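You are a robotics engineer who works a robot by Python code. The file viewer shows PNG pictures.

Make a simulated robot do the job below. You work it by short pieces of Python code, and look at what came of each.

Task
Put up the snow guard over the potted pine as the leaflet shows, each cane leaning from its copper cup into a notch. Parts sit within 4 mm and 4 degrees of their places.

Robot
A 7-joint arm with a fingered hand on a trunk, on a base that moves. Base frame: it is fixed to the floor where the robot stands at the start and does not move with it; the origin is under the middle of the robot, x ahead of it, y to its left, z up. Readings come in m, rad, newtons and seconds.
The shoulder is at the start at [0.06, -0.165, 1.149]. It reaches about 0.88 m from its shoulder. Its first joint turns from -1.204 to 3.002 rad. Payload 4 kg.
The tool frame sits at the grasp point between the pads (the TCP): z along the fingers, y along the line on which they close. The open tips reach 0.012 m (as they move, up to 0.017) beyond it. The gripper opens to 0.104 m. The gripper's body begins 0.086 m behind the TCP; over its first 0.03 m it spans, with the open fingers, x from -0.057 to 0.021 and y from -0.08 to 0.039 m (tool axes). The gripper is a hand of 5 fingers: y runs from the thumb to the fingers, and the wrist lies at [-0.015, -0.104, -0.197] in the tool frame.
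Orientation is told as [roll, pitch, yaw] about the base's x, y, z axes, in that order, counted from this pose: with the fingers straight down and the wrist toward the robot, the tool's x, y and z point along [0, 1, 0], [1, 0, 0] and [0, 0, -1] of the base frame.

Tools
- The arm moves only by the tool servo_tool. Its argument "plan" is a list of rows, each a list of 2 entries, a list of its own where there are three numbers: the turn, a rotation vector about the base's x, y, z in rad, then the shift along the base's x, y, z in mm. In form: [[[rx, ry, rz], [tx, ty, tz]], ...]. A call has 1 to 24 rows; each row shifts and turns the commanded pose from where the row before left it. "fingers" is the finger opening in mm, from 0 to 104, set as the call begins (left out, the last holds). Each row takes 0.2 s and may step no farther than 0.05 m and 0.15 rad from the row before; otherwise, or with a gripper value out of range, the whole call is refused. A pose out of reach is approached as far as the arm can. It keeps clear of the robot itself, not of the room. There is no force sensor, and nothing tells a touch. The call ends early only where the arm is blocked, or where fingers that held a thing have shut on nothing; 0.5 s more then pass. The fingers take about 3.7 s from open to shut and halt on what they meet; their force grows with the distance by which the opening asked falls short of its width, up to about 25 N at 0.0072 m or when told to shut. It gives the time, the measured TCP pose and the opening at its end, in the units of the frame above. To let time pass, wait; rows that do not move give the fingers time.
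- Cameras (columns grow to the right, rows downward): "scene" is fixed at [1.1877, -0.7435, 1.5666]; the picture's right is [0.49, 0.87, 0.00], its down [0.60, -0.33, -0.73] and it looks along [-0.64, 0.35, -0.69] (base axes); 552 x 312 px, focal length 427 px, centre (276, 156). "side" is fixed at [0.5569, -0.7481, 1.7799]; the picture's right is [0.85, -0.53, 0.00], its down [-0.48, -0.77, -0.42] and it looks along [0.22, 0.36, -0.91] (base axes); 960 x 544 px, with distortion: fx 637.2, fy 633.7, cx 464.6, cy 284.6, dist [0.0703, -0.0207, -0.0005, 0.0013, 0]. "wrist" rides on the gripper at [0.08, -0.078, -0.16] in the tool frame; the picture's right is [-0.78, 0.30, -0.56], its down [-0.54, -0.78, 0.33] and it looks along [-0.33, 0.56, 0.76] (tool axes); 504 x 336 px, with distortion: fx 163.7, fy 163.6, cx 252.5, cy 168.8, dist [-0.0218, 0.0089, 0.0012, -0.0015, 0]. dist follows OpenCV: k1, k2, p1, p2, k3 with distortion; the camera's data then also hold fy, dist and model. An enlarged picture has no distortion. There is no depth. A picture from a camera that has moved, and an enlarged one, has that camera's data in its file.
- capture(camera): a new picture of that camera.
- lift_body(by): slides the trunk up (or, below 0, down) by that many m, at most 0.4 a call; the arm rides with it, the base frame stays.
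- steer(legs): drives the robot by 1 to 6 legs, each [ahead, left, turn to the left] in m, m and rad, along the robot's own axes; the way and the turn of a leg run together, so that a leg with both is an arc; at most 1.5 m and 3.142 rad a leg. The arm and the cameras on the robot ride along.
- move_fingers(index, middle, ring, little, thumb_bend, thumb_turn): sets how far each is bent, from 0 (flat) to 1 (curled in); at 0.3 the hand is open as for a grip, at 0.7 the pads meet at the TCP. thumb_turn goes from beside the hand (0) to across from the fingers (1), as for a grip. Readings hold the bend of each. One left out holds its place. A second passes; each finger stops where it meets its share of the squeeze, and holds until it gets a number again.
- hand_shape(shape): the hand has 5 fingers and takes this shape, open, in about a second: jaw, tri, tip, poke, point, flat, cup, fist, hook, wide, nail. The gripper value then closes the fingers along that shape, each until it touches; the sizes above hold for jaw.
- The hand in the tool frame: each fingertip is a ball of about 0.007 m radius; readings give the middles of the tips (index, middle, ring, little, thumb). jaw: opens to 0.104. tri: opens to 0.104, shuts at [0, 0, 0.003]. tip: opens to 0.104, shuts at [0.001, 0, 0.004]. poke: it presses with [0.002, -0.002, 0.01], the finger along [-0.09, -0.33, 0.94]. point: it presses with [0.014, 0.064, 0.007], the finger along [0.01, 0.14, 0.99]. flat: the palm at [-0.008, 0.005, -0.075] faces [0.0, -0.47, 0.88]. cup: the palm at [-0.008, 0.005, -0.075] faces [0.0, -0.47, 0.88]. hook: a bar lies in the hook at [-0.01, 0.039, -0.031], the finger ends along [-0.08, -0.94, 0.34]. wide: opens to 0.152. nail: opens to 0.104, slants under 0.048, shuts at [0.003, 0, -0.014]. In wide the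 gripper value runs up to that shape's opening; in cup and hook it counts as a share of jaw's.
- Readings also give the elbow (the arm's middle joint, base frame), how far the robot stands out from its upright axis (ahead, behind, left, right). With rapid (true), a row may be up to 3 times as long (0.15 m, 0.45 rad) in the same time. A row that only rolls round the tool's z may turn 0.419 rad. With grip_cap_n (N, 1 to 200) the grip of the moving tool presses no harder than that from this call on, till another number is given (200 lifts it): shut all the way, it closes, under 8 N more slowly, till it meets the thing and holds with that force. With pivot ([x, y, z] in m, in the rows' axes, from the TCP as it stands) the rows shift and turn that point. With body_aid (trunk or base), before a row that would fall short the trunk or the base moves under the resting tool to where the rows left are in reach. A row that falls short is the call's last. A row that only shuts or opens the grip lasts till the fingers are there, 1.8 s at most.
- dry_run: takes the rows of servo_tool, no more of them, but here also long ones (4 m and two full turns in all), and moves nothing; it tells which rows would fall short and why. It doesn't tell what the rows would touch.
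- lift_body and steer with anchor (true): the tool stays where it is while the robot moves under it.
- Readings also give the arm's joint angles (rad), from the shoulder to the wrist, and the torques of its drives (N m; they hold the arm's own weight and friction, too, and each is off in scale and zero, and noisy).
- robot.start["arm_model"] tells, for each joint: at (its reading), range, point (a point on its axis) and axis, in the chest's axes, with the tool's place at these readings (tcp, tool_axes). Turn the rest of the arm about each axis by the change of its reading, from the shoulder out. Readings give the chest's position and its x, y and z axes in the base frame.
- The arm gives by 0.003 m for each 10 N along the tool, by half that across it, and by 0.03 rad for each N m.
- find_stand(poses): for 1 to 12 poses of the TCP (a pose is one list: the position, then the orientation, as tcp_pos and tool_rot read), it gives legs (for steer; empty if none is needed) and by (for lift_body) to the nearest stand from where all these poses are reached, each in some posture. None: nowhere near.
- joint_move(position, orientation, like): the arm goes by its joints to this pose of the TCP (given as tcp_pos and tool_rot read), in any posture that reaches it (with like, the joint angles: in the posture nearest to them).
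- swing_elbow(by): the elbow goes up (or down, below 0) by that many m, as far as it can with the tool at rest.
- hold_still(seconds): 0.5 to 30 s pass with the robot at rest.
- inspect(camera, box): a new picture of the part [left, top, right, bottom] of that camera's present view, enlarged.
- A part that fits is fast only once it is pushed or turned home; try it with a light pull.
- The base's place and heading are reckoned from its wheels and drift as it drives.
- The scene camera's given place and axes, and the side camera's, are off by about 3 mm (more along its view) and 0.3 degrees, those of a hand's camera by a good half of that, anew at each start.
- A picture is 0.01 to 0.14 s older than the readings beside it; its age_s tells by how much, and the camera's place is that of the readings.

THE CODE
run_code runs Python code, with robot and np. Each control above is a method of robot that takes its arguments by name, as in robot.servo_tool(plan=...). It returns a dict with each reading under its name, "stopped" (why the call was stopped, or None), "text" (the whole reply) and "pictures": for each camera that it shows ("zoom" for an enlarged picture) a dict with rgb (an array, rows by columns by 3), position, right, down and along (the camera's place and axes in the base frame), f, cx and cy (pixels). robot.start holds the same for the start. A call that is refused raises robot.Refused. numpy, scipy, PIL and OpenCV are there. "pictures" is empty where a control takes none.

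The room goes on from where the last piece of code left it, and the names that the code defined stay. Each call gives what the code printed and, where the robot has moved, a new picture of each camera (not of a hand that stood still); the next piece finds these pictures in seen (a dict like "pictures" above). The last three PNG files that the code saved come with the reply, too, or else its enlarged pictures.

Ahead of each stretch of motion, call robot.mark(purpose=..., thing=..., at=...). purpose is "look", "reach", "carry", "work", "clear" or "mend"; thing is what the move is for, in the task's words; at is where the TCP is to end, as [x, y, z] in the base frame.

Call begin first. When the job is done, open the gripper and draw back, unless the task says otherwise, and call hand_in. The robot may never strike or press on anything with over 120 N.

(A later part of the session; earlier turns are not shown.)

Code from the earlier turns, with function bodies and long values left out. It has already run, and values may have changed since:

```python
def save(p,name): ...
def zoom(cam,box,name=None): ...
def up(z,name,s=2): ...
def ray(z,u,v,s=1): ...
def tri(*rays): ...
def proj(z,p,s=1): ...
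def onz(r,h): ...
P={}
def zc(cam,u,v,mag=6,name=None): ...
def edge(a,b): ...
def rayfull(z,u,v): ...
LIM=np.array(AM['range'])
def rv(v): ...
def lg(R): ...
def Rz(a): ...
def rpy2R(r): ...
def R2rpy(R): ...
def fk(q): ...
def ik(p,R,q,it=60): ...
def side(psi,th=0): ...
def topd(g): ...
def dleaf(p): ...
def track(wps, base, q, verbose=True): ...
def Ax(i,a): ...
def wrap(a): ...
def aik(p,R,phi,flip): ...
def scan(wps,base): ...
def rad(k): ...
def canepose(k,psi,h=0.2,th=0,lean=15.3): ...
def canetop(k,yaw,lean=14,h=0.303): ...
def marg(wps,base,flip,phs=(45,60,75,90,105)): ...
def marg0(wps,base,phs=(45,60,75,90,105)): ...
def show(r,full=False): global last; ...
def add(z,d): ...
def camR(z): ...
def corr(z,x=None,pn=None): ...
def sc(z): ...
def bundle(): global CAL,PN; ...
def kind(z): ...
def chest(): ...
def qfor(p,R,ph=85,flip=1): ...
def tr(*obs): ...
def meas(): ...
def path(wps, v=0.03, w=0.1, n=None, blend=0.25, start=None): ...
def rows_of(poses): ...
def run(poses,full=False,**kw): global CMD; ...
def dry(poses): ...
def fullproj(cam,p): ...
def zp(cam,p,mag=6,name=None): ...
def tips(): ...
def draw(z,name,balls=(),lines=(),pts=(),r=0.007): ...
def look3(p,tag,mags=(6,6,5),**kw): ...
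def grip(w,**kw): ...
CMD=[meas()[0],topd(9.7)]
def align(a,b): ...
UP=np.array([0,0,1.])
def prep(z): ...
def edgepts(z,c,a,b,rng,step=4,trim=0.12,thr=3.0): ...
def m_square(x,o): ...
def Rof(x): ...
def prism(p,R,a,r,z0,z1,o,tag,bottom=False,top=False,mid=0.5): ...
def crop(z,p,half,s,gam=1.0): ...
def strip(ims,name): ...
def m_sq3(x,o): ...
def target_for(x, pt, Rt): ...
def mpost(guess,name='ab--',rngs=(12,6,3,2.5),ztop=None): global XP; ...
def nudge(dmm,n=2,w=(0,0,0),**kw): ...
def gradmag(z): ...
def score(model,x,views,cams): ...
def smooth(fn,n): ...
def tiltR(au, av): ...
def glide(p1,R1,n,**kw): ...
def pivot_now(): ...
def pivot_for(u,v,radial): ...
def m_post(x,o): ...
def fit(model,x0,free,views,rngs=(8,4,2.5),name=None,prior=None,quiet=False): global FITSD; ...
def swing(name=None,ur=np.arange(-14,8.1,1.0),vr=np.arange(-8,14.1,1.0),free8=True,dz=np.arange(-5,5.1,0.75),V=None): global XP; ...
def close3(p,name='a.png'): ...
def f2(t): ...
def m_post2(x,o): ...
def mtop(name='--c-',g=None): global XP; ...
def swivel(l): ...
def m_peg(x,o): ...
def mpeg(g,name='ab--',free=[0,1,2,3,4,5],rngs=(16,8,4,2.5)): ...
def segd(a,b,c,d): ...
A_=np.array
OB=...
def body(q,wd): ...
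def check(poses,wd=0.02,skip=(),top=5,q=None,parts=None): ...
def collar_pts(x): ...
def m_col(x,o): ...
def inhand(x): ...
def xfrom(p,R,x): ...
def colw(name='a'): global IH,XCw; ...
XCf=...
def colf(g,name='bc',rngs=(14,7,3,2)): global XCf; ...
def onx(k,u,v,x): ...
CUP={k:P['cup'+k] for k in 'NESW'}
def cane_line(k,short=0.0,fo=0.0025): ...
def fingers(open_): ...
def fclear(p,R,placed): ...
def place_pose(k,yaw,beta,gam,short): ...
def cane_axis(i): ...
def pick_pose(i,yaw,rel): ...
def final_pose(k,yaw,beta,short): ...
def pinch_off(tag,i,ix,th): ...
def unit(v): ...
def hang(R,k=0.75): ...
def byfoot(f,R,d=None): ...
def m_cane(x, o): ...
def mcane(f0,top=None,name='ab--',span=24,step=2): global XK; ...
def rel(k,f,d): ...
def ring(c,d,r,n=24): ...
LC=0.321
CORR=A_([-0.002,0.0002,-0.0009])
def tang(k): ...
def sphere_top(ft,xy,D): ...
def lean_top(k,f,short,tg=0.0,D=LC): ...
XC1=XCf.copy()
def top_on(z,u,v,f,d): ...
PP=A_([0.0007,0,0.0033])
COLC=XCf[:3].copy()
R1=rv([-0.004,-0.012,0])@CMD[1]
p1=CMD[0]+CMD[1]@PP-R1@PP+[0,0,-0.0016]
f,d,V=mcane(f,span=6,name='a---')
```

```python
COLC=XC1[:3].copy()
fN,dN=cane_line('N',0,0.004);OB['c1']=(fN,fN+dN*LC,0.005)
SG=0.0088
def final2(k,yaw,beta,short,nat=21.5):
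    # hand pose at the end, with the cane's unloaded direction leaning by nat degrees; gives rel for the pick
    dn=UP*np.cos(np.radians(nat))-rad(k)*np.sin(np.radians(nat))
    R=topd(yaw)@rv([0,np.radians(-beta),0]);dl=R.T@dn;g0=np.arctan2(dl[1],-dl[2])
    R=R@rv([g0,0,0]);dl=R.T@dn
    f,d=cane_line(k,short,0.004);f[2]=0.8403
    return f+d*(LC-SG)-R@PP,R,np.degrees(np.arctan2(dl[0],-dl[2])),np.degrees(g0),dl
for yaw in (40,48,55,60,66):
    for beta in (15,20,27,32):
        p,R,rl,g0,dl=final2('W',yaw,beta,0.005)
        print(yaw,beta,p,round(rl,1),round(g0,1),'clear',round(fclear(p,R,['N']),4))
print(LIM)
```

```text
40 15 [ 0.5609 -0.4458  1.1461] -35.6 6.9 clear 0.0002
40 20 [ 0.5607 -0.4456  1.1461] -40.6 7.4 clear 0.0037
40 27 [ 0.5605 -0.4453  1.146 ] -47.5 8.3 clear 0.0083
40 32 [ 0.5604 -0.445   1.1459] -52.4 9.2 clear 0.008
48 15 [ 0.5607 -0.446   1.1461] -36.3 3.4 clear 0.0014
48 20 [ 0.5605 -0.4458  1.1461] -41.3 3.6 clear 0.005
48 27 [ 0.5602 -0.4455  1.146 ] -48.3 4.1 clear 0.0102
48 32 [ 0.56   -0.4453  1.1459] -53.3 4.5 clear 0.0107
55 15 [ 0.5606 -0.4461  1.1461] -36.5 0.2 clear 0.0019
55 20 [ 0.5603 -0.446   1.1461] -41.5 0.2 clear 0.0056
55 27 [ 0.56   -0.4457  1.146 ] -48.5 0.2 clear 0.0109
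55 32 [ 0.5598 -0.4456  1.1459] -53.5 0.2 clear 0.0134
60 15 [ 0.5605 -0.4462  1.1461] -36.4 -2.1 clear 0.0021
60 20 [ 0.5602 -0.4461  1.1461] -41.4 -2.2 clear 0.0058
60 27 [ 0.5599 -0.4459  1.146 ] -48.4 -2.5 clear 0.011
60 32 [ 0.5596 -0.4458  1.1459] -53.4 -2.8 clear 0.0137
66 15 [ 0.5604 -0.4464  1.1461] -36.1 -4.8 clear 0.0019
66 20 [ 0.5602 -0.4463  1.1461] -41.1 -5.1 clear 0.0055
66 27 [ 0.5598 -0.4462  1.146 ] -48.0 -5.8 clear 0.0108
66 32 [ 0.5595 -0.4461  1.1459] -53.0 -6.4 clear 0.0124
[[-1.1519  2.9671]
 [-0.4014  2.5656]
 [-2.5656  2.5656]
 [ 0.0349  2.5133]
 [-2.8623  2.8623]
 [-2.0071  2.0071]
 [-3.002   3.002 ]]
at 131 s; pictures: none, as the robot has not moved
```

```python
pW,RW,relW,g0,dlW=final2('W',56,22,0.005);print(relW)
p0,R0=CMD
for yaw in (10,20,30,40,50,60):
    pp,Rp,dp=pick_pose(2,yaw,relW)
    wps=[(p0+[0.003,0.004,0.03],R0),(p0+[0.05,0.02,0.055],rv(0.25*lg(Rp@R0.T))@R0),(pp+dp*0.055,Rp),(pp,Rp)]
    ps=path(wps,v=0.03,w=0.1);print('yaw',yaw)
    q=check(ps[3:],skip=('c2',),top=3)
    ps2=path([(pp+[0,0,0.11],Rp),(A_([0.62,-0.36,1.23]),RW),(A_([0.54,-0.42,1.22]),RW),(pW,RW)],start=(pp,Rp))
    check(ps2,skip=('c2',),q=q,top=3)
```

```text
-43.498522075442324
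yaw 10
rows 10 margin (0.37, 6, 0) q end [ 1.86  0.65 -1.61  1.15  1.17 -1.42  0.21] elbow [ 0.452 -0.455  1.226]
[((0.026, 9), ('fore', 'post')), ((0.035, 8), ('index', 'c3')), ((0.04, 8), ('thumb', 'c3'))]
rows 20 margin (0.18, 6, 15) q end [ 1.9   1.35 -1.3   1.73  1.91 -1.69 -0.53] elbow [ 0.265 -0.593  1.183]
[((-0.009, 19), ('thumb', 'collar')), ((-0.003, 19), ('index', 'collar')), ((0.008, 19), ('knuck', 'post'))]
yaw 20
rows 10 margin (0.39, 6, 0) q end [ 1.85  0.71 -1.59  1.21  1.21 -1.35  0.05] elbow [ 0.441 -0.471  1.221]
[((0.02, 9), ('fore', 'post')), ((0.037, 9), ('thumb', 'c3')), ((0.038, 8), ('index', 'c3'))]
rows 19 margin (0.18, 6, 14) q end [ 1.91  1.35 -1.31  1.73  1.91 -1.68 -0.53] elbow [ 0.265 -0.593  1.184]
[((-0.009, 18), ('thumb', 'collar')), ((-0.003, 18), ('index', 'collar')), ((0.008, 18), ('knuck', 'post'))]
yaw 30
rows 10 margin (0.41, 6, 0) q end [ 1.83  0.76 -1.56  1.25  1.27 -1.28 -0.12] elbow [ 0.432 -0.484  1.215]
[((0.015, 9), ('fore', 'post')), ((0.035, 8), ('thumb', 'c3')), ((0.041, 8), ('index', 'c3'))]
rows 18 margin (0.18, 6, 13) q end [ 1.93  1.36 -1.33  1.73  1.92 -1.68 -0.53] elbow [ 0.264 -0.593  1.184]
[((-0.009, 17), ('thumb', 'collar')), ((-0.003, 17), ('index', 'collar')), ((0.008, 17), ('knuck', 'post'))]
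yaw 40
rows 10 margin (0.43, 6, 0) q end [ 1.82  0.8  -1.53  1.26  1.36 -1.22 -0.32] elbow [ 0.424 -0.495  1.209]
[((0.01, 9), ('fore', 'post')), ((0.032, 8), ('thumb', 'c3')), ((0.038, 9), ('fore', 'collar'))]
rows 18 margin (0.19, 6, 13) q end [ 1.94  1.36 -1.34  1.73  1.92 -1.68 -0.53] elbow [ 0.264 -0.593  1.185]
[((-0.009, 17), ('thumb', 'collar')), ((-0.003, 17), ('index', 'collar')), ((0.008, 17), ('knuck', 'post'))]
yaw 50
rows 12 margin (0.44, 6, 0) q end [ 1.8   0.83 -1.5   1.26  1.46 -1.18 -0.54] elbow [ 0.418 -0.502  1.203]
[((0.005, 11), ('fore', 'post')), ((0.029, 10), ('thumb', 'c3')), ((0.034, 0), ('thumb', 'post'))]
rows 18 margin (0.19, 6, 13) q end [ 1.95  1.36 -1.36  1.73  1.92 -1.67 -0.53] elbow [ 0.263 -0.593  1.186]
[((-0.009, 17), ('thumb', 'collar')), ((-0.003, 17), ('index', 'collar')), ((0.008, 17), ('knuck', 'post'))]
yaw 60
rows 13 margin (0.46, 6, 0) q end [ 1.77  0.85 -1.46  1.23  1.57 -1.17 -0.77] elbow [ 0.415 -0.506  1.198]
[((0.001, 12), ('fore', 'post')), ((0.026, 11), ('thumb', 'c3')), ((0.031, 0), ('thumb', 'post'))]
rows 18 margin (0.2, 6, 13) q end [ 1.97  1.36 -1.38  1.73  1.92 -1.67 -0.53] elbow [ 0.263 -0.593  1.187]
[((-0.009, 17), ('thumb', 'collar')), ((-0.003, 17), ('index', 'collar')), ((0.008, 0), ('fore', 'post'))]
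at 131 s; pictures: none, as the robot has not moved
```

```python
p0,R0=CMD[0].copy(),CMD[1].copy()
robot.mark(purpose='clear',thing='cane',at=list(map(float,p0+[0,0,0.004])))
run([(p0+[0,0,z],R0) for z in (0.0002,0.0012,0.004)],1,fingers=22)
fN,dN=cane_line('N',0,0.004)
f,d,V=mcane(f,top=fN+dN*LC-[0,0,0.0015],span=6,name='a---');rel('N',f,d)
V=colf(XC1,name='--')
look3(COLC+[0.01,0.01,0.01],'n4',mags=(0,6,3))
```

```text
stopped None t 132.7 tcp [0.5994, -0.4369, 1.1498] rot [-0.277, -0.187, -0.006] w 0.0204
  q [2.009, 1.391, -1.44, 2.142, 1.196, -1.538, 0.616] tau [7.8, -2.34, 5.35, -1.91, -0.77, 0.75, 0.05] elb [0.2506, -0.5934, 1.1858]
  tips [[0.0, 0.0173, 0.0054], [-0.0097, -0.0039, -0.0473], [-0.0247, -0.0065, -0.0555], [-0.0366, -0.0082, -0.0619], [0.0013, -0.0206, 0.0038]] bend [0.6, 0.93, 0.95, 0.96, 0.61, 1.0] base [0.1196, -0.0983, -0.002] chest [0.1218, -0.1039, 1.1479] [[1.0, -0.0019, -0.0015], [0.0019, 1.0, 0.0036], [0.0015, -0.0036, 1.0]]
  rows 3 err mm [-0.8  0.5 -0.8] mrad [-1.4 -3.2  5.3]
  fit n 335 med 0.54 inl 0.73
top vs reading [-2.1 -1.6 -1.5]
N foot radial 4.1 tang 2.4 over soil -1.0 | lean 15.70 side -0.50 | at collar: short -2.0 tang -0.7
  fit n 501 med 0.24 inl 0.81
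off peg top [ -2.04  -1.81 -49.17] [ 0.16 -0.38 10.31]
at 133 s; pictures: scene, wrist, side, a.png, b.png, c.png
```

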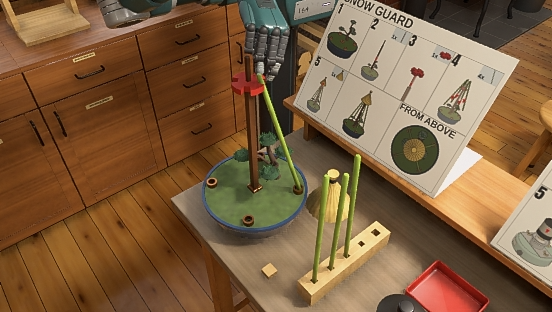

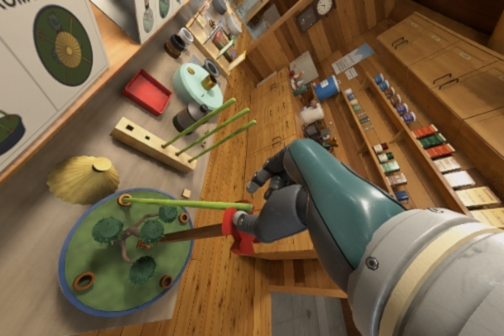

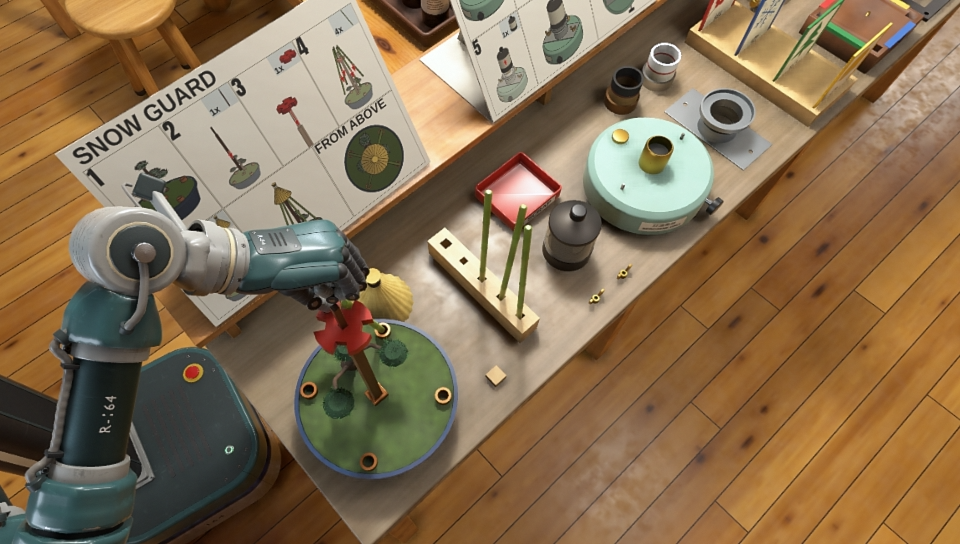

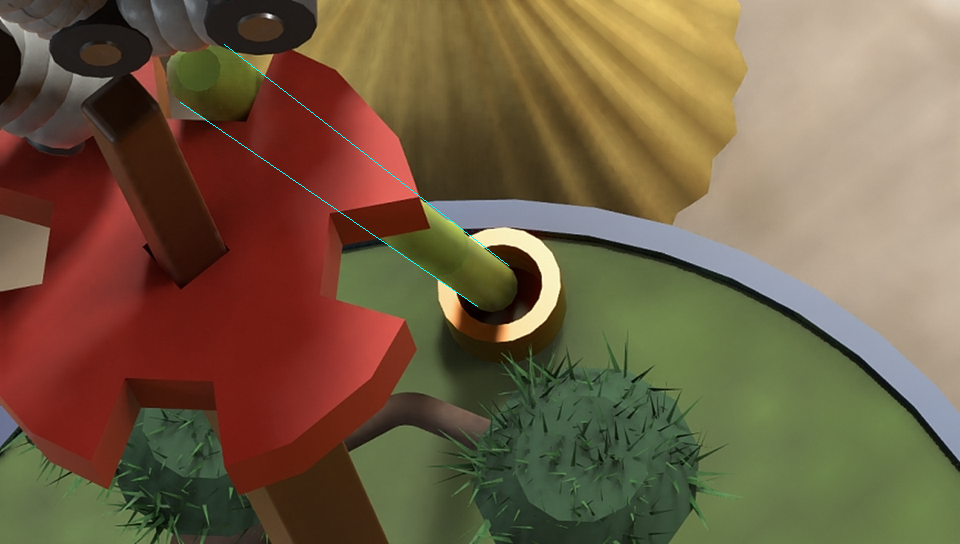

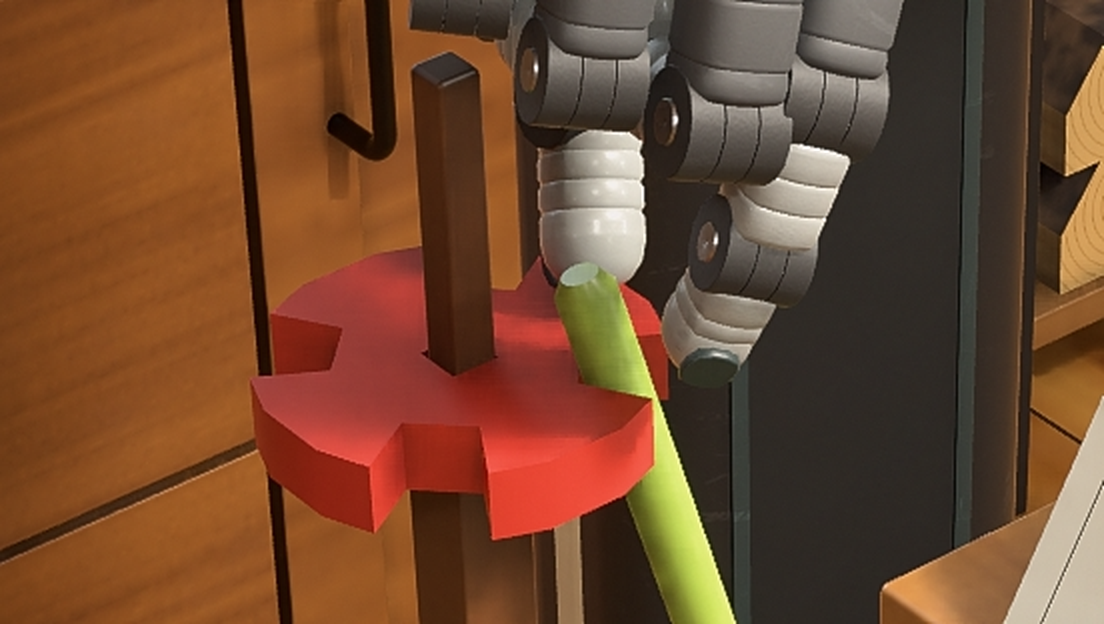

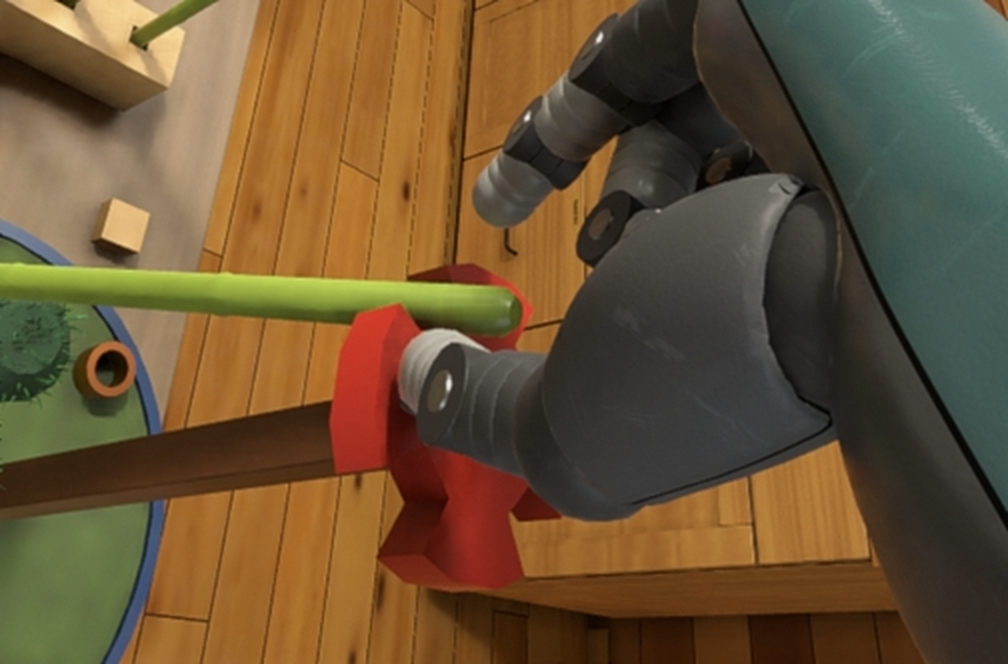

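```python
FN=(f.copy(),d.copy())
p0,R0=CMD[0].copy(),CMD[1].copy()
OFFR=A_([0.0025,-0.0015,-0.0006])
pp,Rp,dp=pick_pose(2,18,relW);pp=pp+OFFR
Ri=lambda s:rv(s*lg(Rp@R0.T))@R0
wps=[(p0+[0.001,0.006,0.032],R0),(p0+[0.06,0.03,0.05],Ri(0.25)),(pp+dp*0.05,Rp),(pp,Rp)]
ps=path(wps,v=0.025,w=0.08,blend=0.35)
print([round(fclear(p,R,['N']),4) for p,R in ps[:5]])
check(ps[2:],skip=('c2',));t=dry(ps);print(t[:200])
if 'every row' in t:
    robot.mark(purpose='reach',thing='cane',at=list(map(float,pp)))
    run(ps,1)
    look3(P['c2top'],'p2',mags=(9,8,4),balls=tips()[[0,4]],pts=[P['c2top']])
```

```text
[np.float64(-0.0025), np.float64(0.0114), np.float64(0.0261), np.float64(0.0426), np.float64(0.0611)]
rows 13 margin (0.39, 6, 1) q end [ 1.85  0.69 -1.6   1.19  1.21 -1.36  0.08] elbow [ 0.444 -0.467  1.222]
[((0.018, 0), ('thumb', 'post')), ((0.021, 0), ('thumb', 'c1')), ((0.021, 12), ('fore', 'post')), ((0.024, 0), ('thumb', 'collar')), ((0.035, 11), ('index', 'c3'))]
15 every row is in reach
every row is in reach
fingertips at the last pose, as now bent (base frame): [[0.839, -0.383, 1.096], [0.807, -0.364, 1.139], [0.806, -0.371, 1.156], [0.806, -0.375, 1.168], [0.801, -0.394, 1.094]]
stopped None t 136.2 tcp [0.8204, -0.3863, 1.0988] rot [-0.735, -0.037, 0.319] w 0.0214
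  q [1.855, 0.801, -1.684, 1.52, 0.876, -1.257, 0.255] tau [16.48, 1.08, 6.42, -0.88, -0.88, 0.51, 0.11] elb [0.4249, -0.4969, 1.2174]
  tips [[0.0, 0.0173, 0.0054], [-0.0097, -0.0039, -0.0473], [-0.0247, -0.0065, -0.0555], [-0.0366, -0.0082, -0.0619], [0.0005, -0.0191, 0.0025]] bend [0.6, 0.93, 0.95, 0.96, 0.61, 1.0] base [0.1196, -0.0983, -0.002] chest [0.1248, -0.1033, 1.1491] [[1.0, -0.0018, -0.003], [0.0018, 1.0, 0.0029], [0.003, -0.0029, 1.0]]
  rows 15 err mm [-1.2  0.1  0.4] mrad [-3.3 -2.1  5.2]
at 136 s; pictures: scene, wrist, side, a.png, b.png, c.png
```

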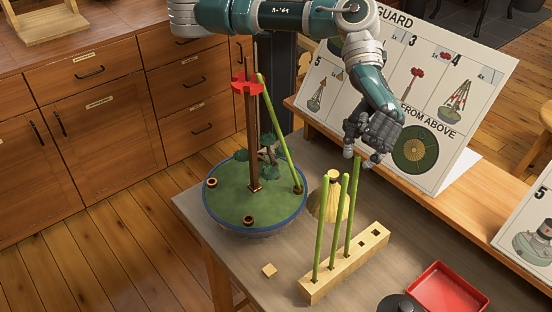

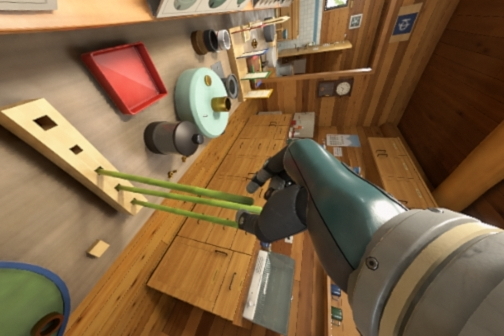

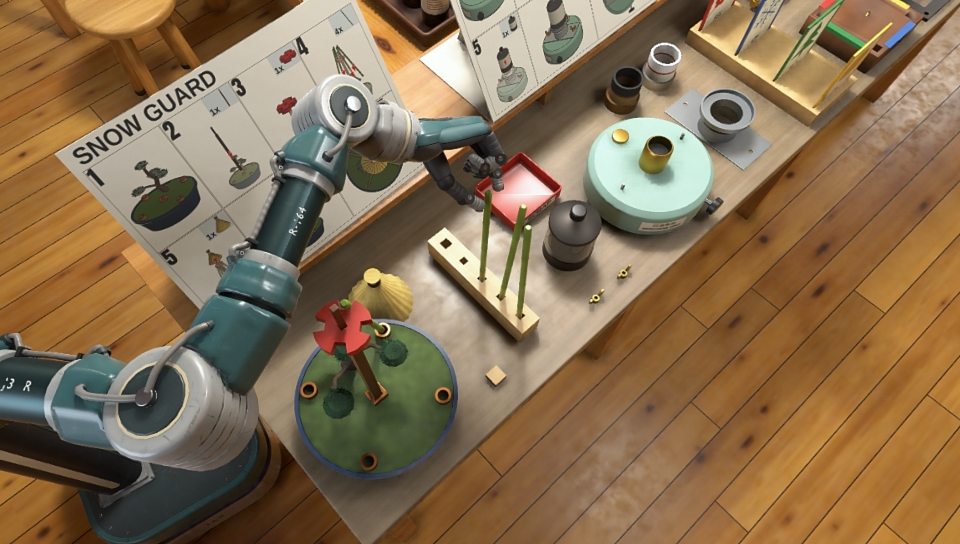

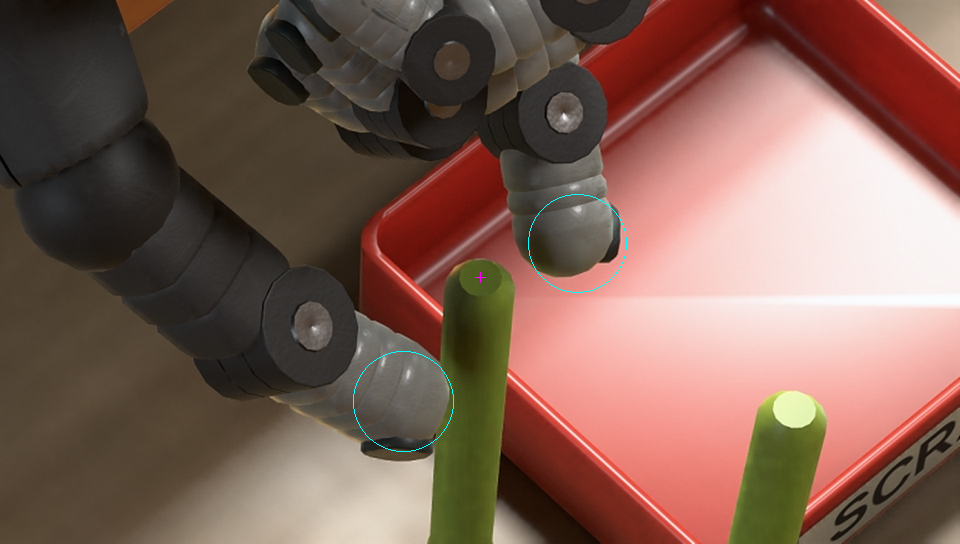

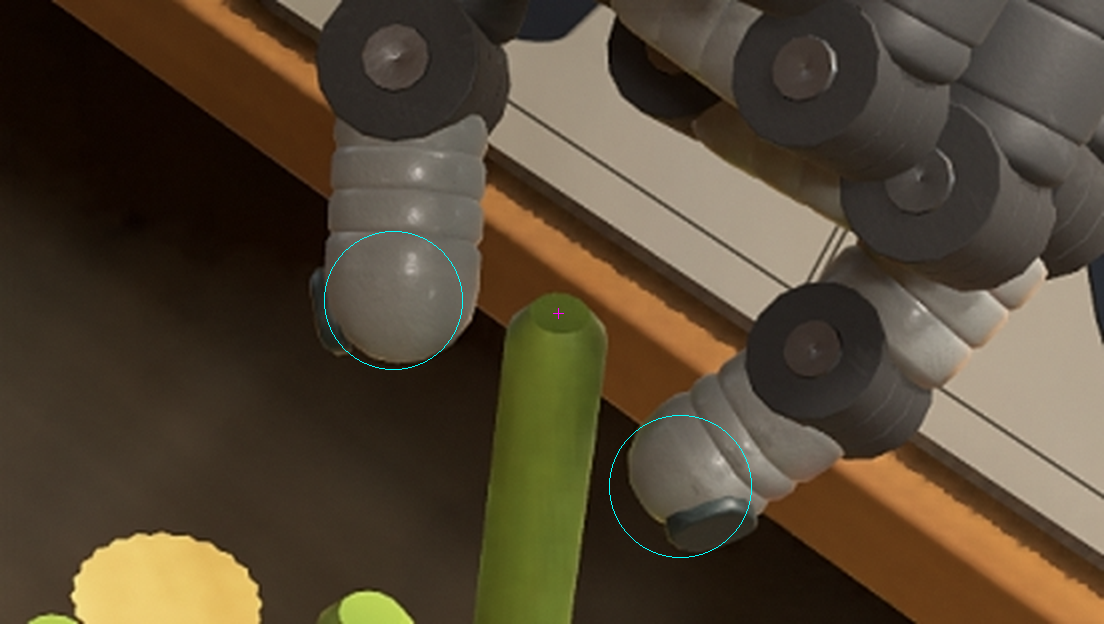

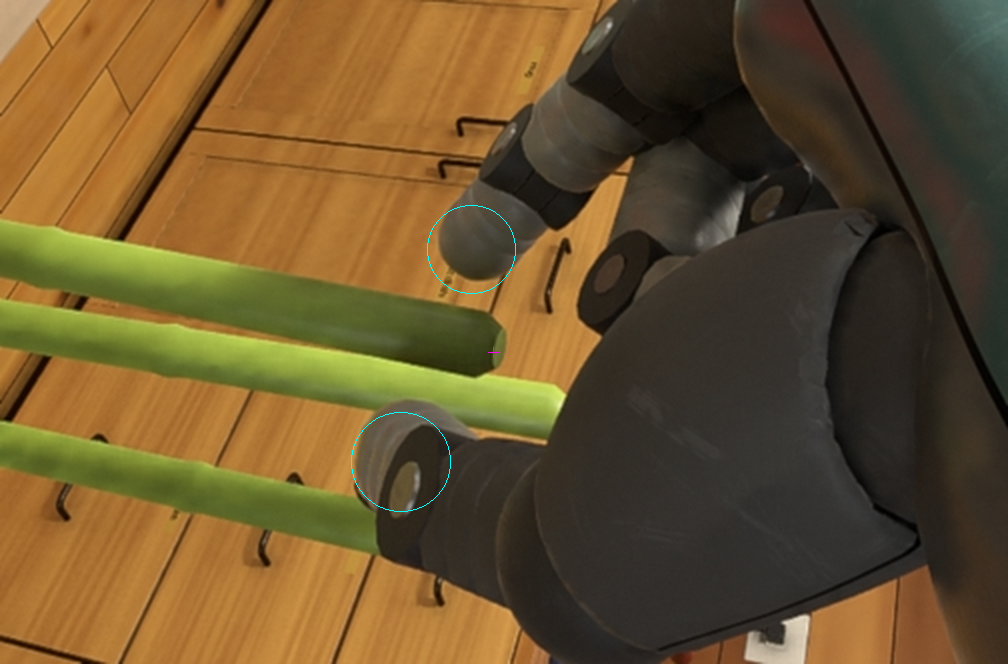

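```python
m,l,y,dp=pinch_off('p2',2,((563,230),(690,463)),((405,390),(402,287)));print(l,y)
p,R=meas()
# change of tips from open to shut
for o,s in (([0.0,0.0173,0.0054],[0.0011,0.01,0.0043]),([0.0005,-0.0191,0.0025],[0.0001,-0.0103,0.0026])):
    e=R@(A_(s)-o);print((e@l*1000).round(1),(-e@dp*1000).round(1))
```

```text
index tool [ 0.7 16.9  2.8] 0.37 thumb tool [ -0.6 -18.5   0.8] 0.04
index lateral -1.4 along y 17.6 below top 8.6
thumb lateral -1.0 along y -17.8 below top 6.3
[-0.3145  0.9489  0.0278] [0.9489 0.3134 0.037 ]
1.6 -0.0
-0.4 -0.2
at 136 s; pictures: none, as the robot has not moved
```

```python
p1=CMD[0]+l*0.0006-dp*0.0008
robot.mark(purpose='reach',thing='cane',at=list(map(float,p1)))
run([(p1,CMD[1]),(p1,CMD[1]),(p1,CMD[1]),(p1,CMD[1])],1,fingers=0,grip_cap_n=4.5)
look3(P['c2top'],'p2',mags=(9,8,4),balls=tips()[[0,4]],pts=[P['c2top']])
```

```text
stopped None t 137.4 tcp [0.8206, -0.3857, 1.0973] rot [-0.735, -0.037, 0.319] w 0.01
  q [1.854, 0.801, -1.684, 1.522, 0.876, -1.257, 0.257] tau [16.63, 0.7, 6.34, -1.1, -0.86, 0.55, 0.08] elb [0.4249, -0.4969, 1.2174]
  tips [[0.0011, 0.008, 0.0028], [-0.0094, -0.0038, -0.0493], [-0.0251, -0.0071, -0.0578], [-0.0356, -0.0071, -0.0637], [-0.0006, -0.0125, 0.0017]] bend [0.69, 0.94, 0.97, 0.98, 0.66, 1.0] base [0.1196, -0.0983, -0.002] chest [0.1248, -0.1033, 1.149] [[1.0, -0.0018, -0.003], [0.0018, 1.0, 0.0029], [0.003, -0.0029, 1.0]]
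  rows 4 err mm [-0.9  0.1 -0.3] mrad [-3.3 -2.1  5.2]
at 137 s; pictures: scene, wrist, side, a.png, b.png, c.png
```

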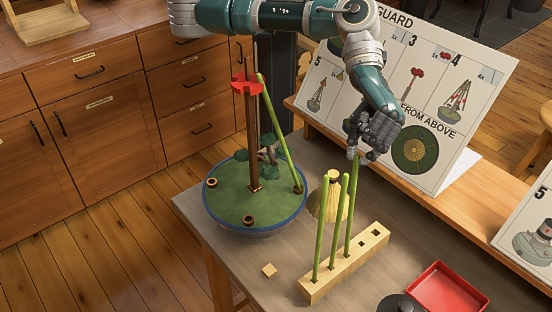

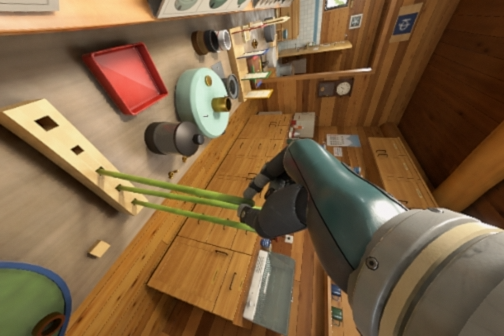

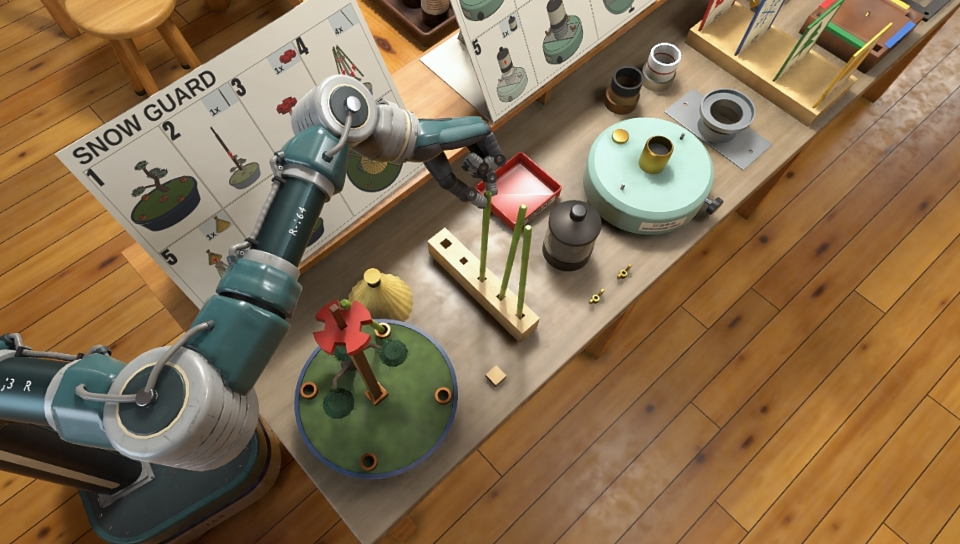

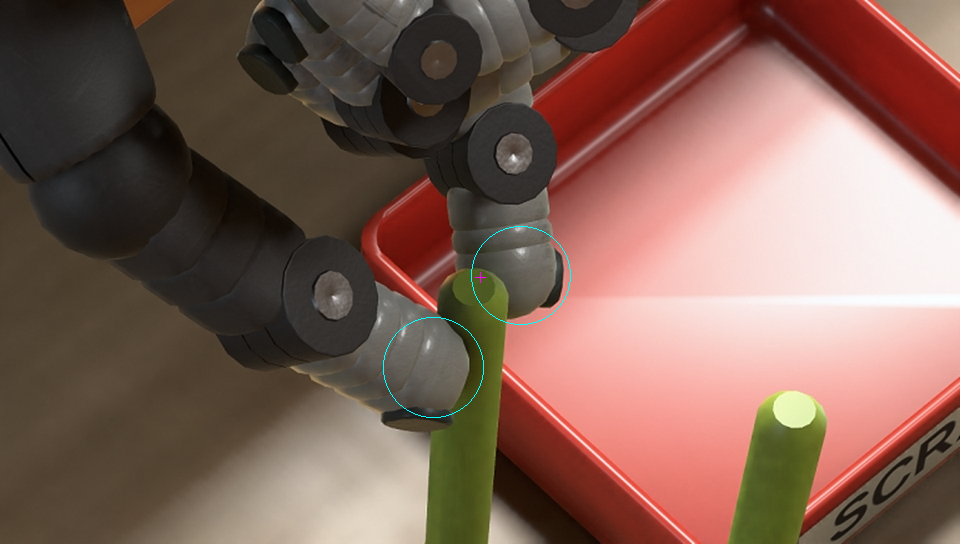

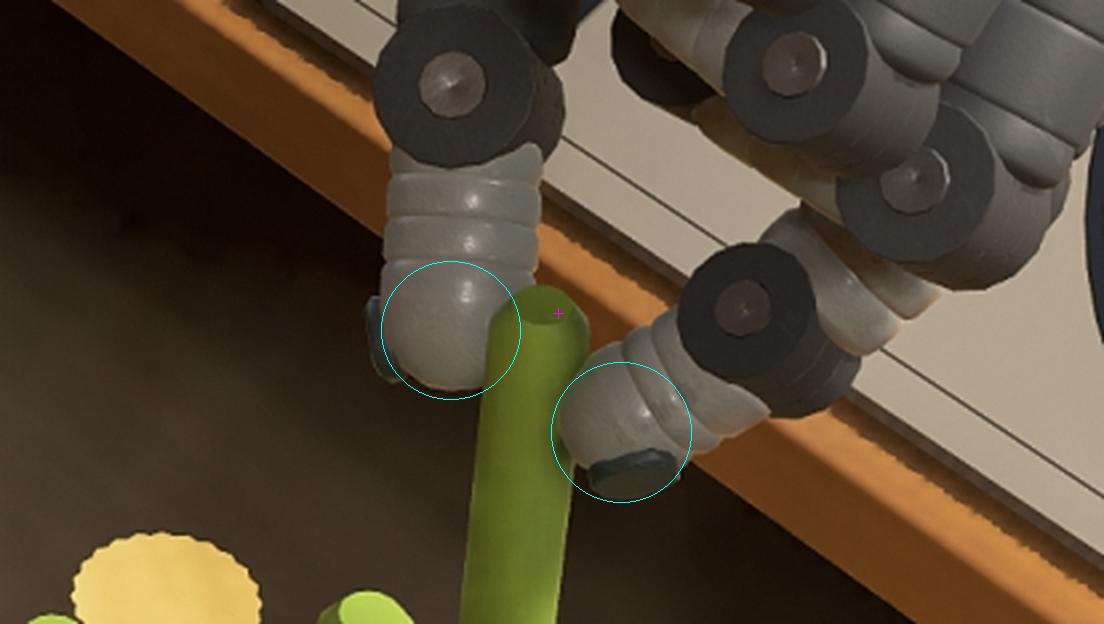

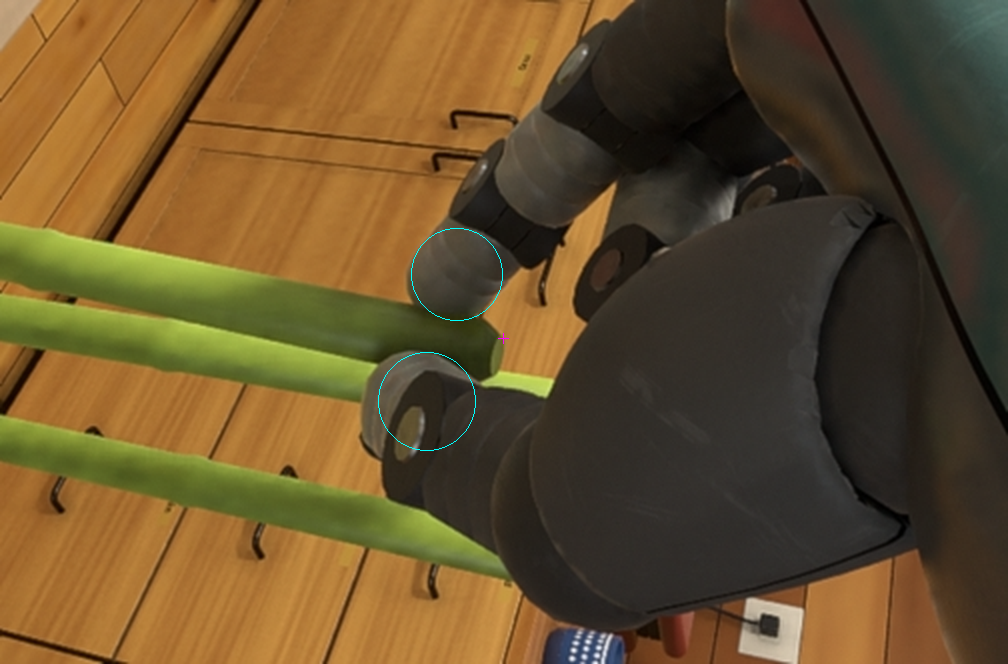

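```python
r=robot.capture(camera='side');print({k:r[k] for k in r if k in('grip_width','fingertips','time')})
T,e=tr(('p2_side',474,287),('p2_scene',541,305));print(T,e)
p,R=meas();d=unit(T-P['c2b']);TOPT_rack=R.T@(T-p);DT=R.T@d;print(TOPT_rack,DT,T-CMD[0])
look3(P['c2top'],'p2b',mags=(9,8,0),pts=[T])
print(CUP)
```

```text
{}
[ 0.8179 -0.3877  1.1051] 0.02
[-0.0061 -0.0029 -0.0051] [-0.6918 -0.0058 -0.7221] [-0.0036 -0.0019  0.0074]
{'N': array([ 0.6397, -0.3789,  0.8526]), 'E': array([ 0.6651, -0.5178,  0.8526]), 'S': array([ 0.5259, -0.5432,  0.8525]), 'W': array([ 0.5006, -0.4042,  0.8528])}
at 137 s; pictures: a.png, b.png
```

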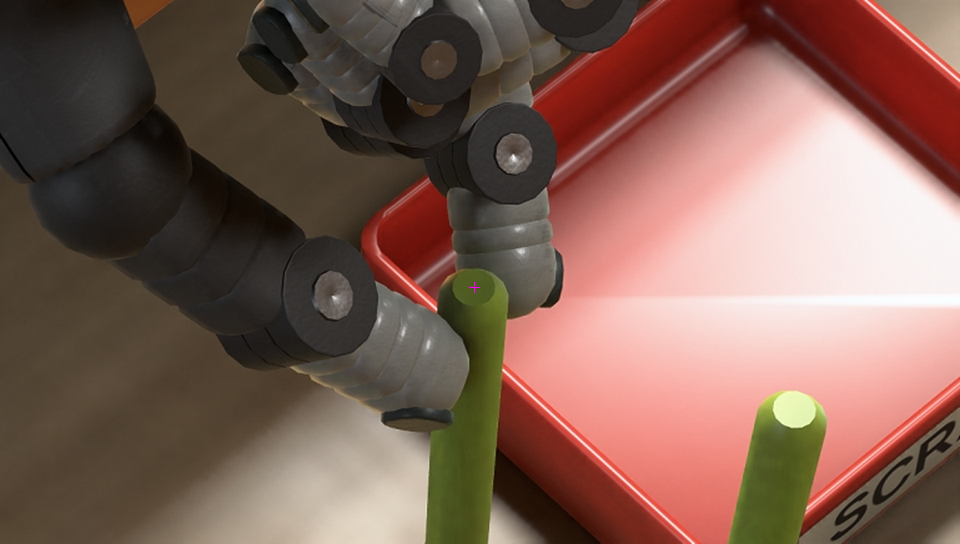

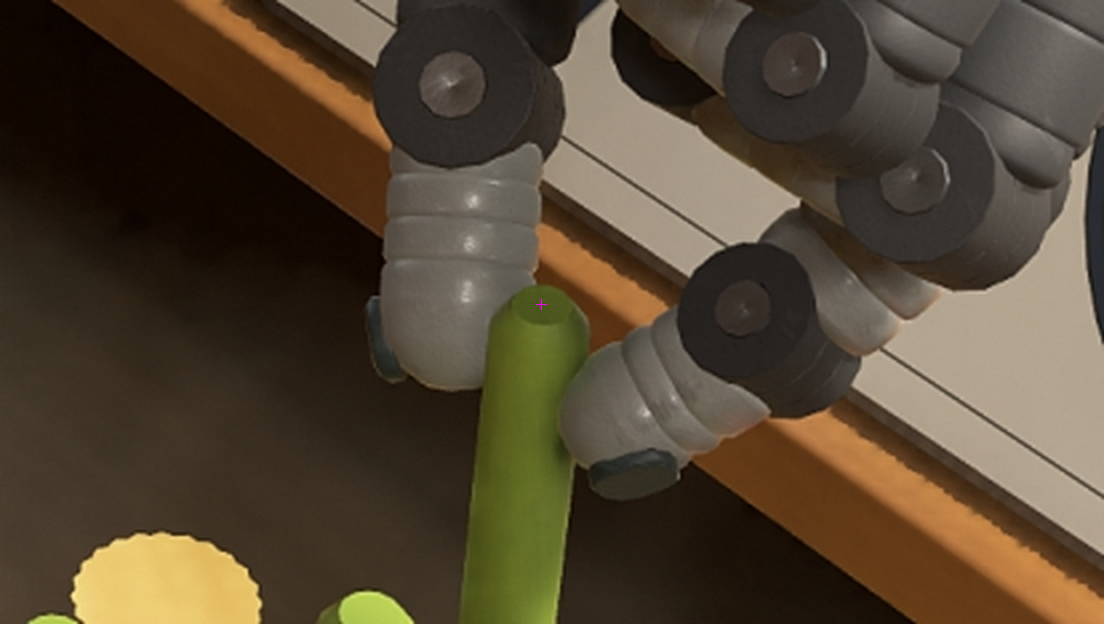

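```python
TOPT=TOPT_rack.copy()
Rup=align(CMD[1]@DT,UP)@CMD[1]
hole=P['c2b'].copy();e0=CMD[0]-meas()[0]
def over_hole(z): return (np.r_[hole[:2],z+LC]-Rup@TOPT+e0,Rup)
w=over_hole(0.810)
robot.mark(purpose='carry',thing='cane',at=list(map(float,w[0])))
run(path([w],n=4),1)
p,R=meas()
look3(p+R@TOPT,'p2c',mags=(9,8,4),balls=tips()[[0,4]],pts=[p+R@TOPT])
```

```text
stopped None t 138.6 tcp [0.8294, -0.3718, 1.1246] rot [-0.762, 0.003, 0.32] w 0.0063
  q [1.887, 0.726, -1.67, 1.44, 0.915, -1.311, 0.183] tau [17.69, 0.45, 5.89, -1.04, -0.88, 0.46, 0.08] elb [0.4362, -0.4765, 1.2297]
  tips [[0.0008, 0.0093, 0.0042], [-0.0076, -0.0039, -0.0557], [-0.0251, -0.0046, -0.0634], [-0.0358, -0.0057, -0.0692], [0.0001, -0.0124, 0.0037]] bend [0.68, 0.99, 1.0, 1.0, 0.66, 1.0] base [0.1196, -0.0983, -0.002] chest [0.1249, -0.1032, 1.149] [[1.0, -0.0018, -0.003], [0.0018, 1.0, 0.0028], [0.003, -0.0028, 1.0]]
  rows 4 err mm [-0.7  2.9  1.2] mrad [ 2.8 -2.   5.8]
at 139 s; pictures: scene, wrist, side, a.png, b.png, c.png
```

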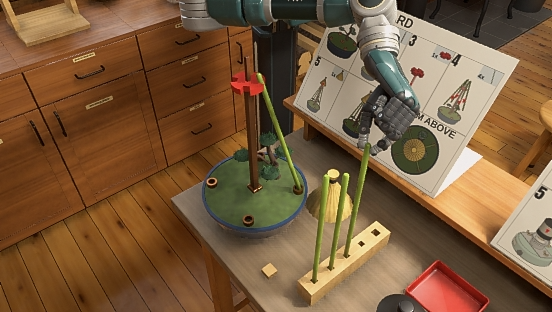

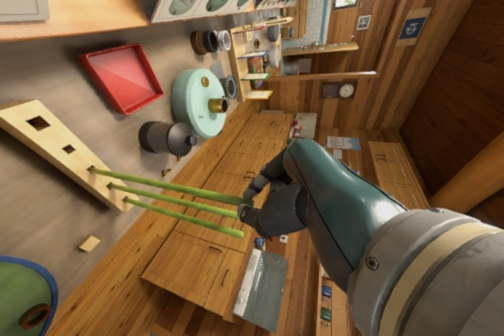

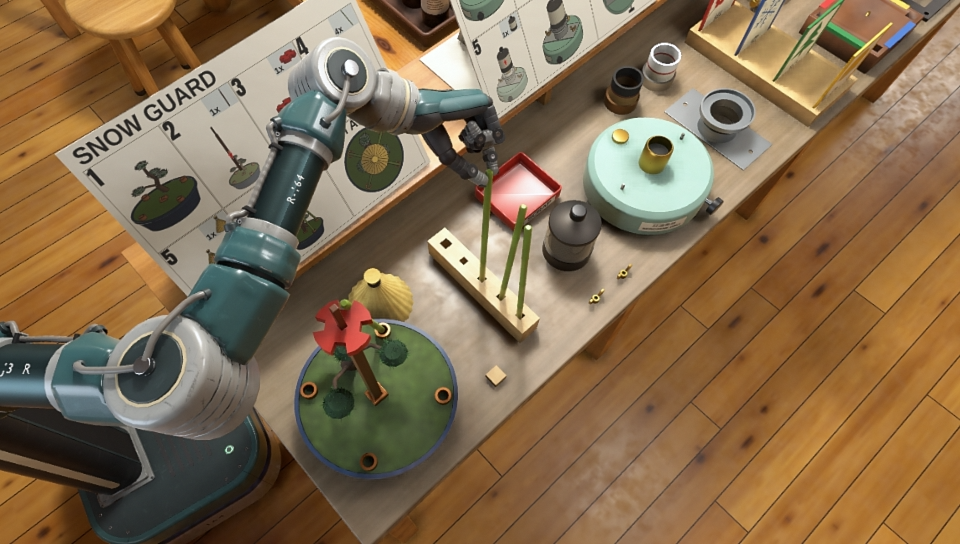

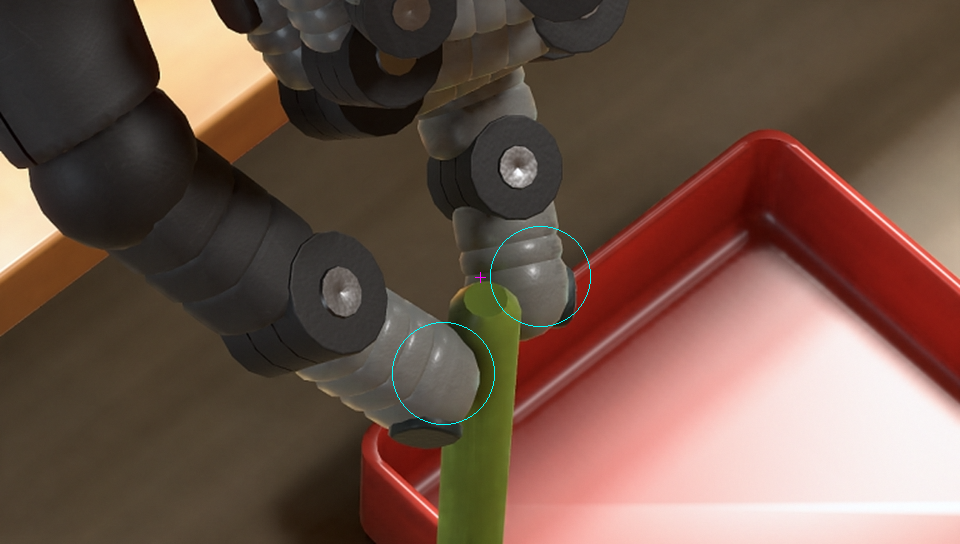

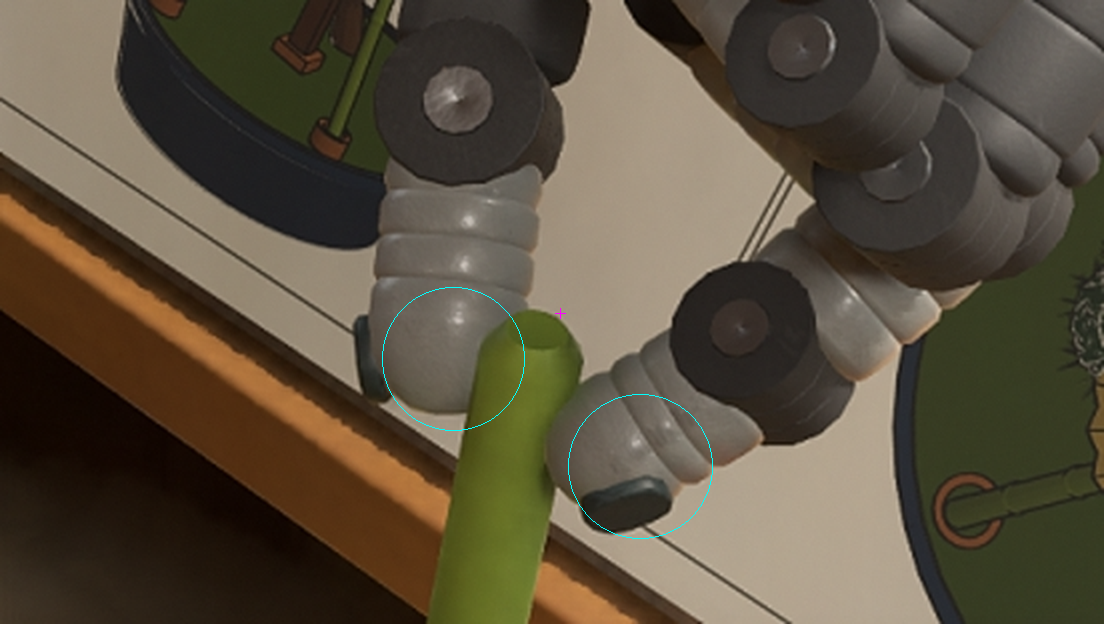

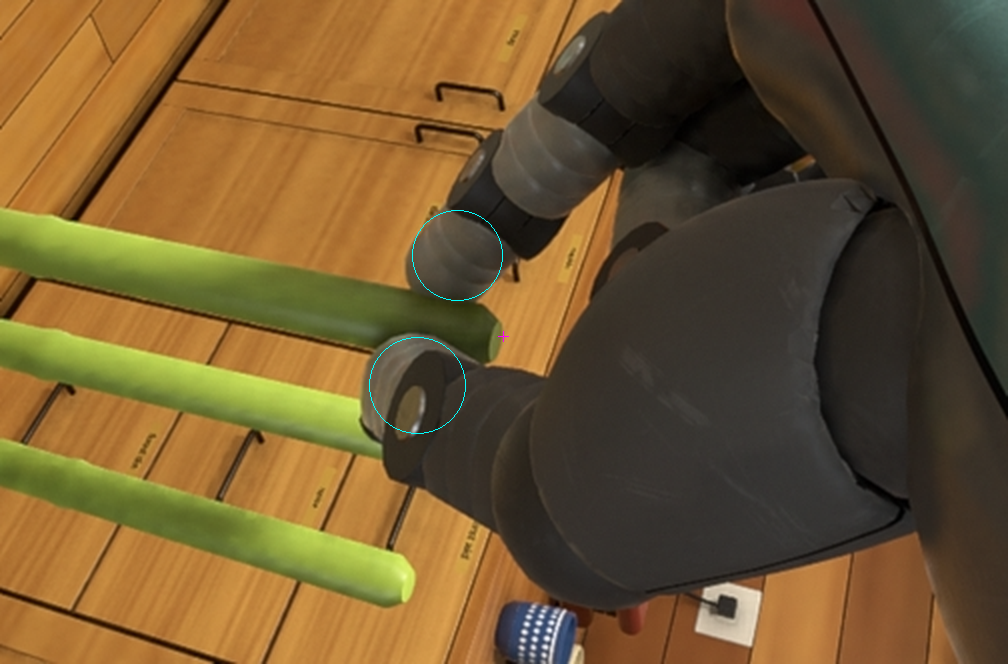

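```python
T,e=tr(('p2c_side',485,301),('p2c_scene',538,329));p,R=meas();TOPT=R.T@(T-p);print(T,e,TOPT)
def dlean(k,a): return UP*np.cos(np.radians(a))-rad(k)*np.sin(np.radians(a))
def Rnat(k,RF,a): return align(RF@DT,dlean(k,a))@RF
def Rvert(yaw_add,R): return rv([0,0,np.radians(yaw_add)])@R
Rin=Rnat('W',RW,13)
fin=np.r_[CUP['W'][:2],0.8526+0.011]+rad('W')*0.001
pin=byfoot(fin,Rin);pin=(pin[0]-CORR*0.5,Rin)
wps=[over_hole(0.865),byfoot([0.76,-0.355,0.915],Rvert(5,Rup)),byfoot([0.62,-0.318,0.918],Rvert(20,Rup)),byfoot([0.515,-0.345,0.905],Rnat('W',rv([0,0,-0.1])@RW,4)),byfoot(fin+[-0.003,0.006,0.016],Rnat('W',RW,11)),pin]
ps=path(wps,n=24,blend=0.4)
check(ps,skip=('c2',))
def cane_clear(ps,skip):
    best={}
    for i,(p,R) in enumerate(ps):
        t=p+R@TOPT;ft_=t-hang(R)*LC
        for on,(c,e,r2) in OB.items():
            if on not in skip: best[on]=min(best.get(on,(9,)),(round(float(segd(ft_,t,c,e)-0.005-r2),3),i))
    print(sorted((v,k) for k,v in best.items())[:6])
cane_clear(ps,('c2',));print(np.array([np.linalg.norm(r[1]) for r in rows_of(ps)]).round(0))
t=dry(ps);print(t[:200])
```

```text
[ 0.8262 -0.3757  1.1307] 0.56 [-0.0061 -0.0043 -0.0025]
rows 24 margin (0.28, 6, 16) q end [ 2.06  1.38 -1.35  1.88  1.86 -1.67 -0.46] elbow [ 0.255 -0.594  1.192]
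[((0.023, 23), ('thumb', 'collar')), ((0.028, 23), ('thumb', 'post')), ((0.03, 23), ('index', 'collar')), ((0.038, 23), ('index', 'post')), ((0.042, 23), ('index', 'c1'))]
[((0.016, 23), 'collar'), ((0.017, 16), 'tree2'), ((0.03, 11), 'cap'), ((0.03, 23), 'post'), ((0.031, 23), 'tree4'), ((0.033, 0), 'c3')]
[ 7. 14. 21. 21. 21. 21. 21. 21. 21. 21. 21. 21. 21. 21. 21. 21. 21. 21. 21. 21. 21. 21. 14.  7.]
24 every row is in reach
every row is in reach
fingertips at the last pose, as now bent (base frame): [[0.548, -0.423, 1.171], [0.523, -0.419, 1.227], [0.531, -0.427, 1.242], [0.536, -0.431, 1.253], [0.538, -0.439, 1.173]]
at 139 s; pictures: scene, wrist, side
```

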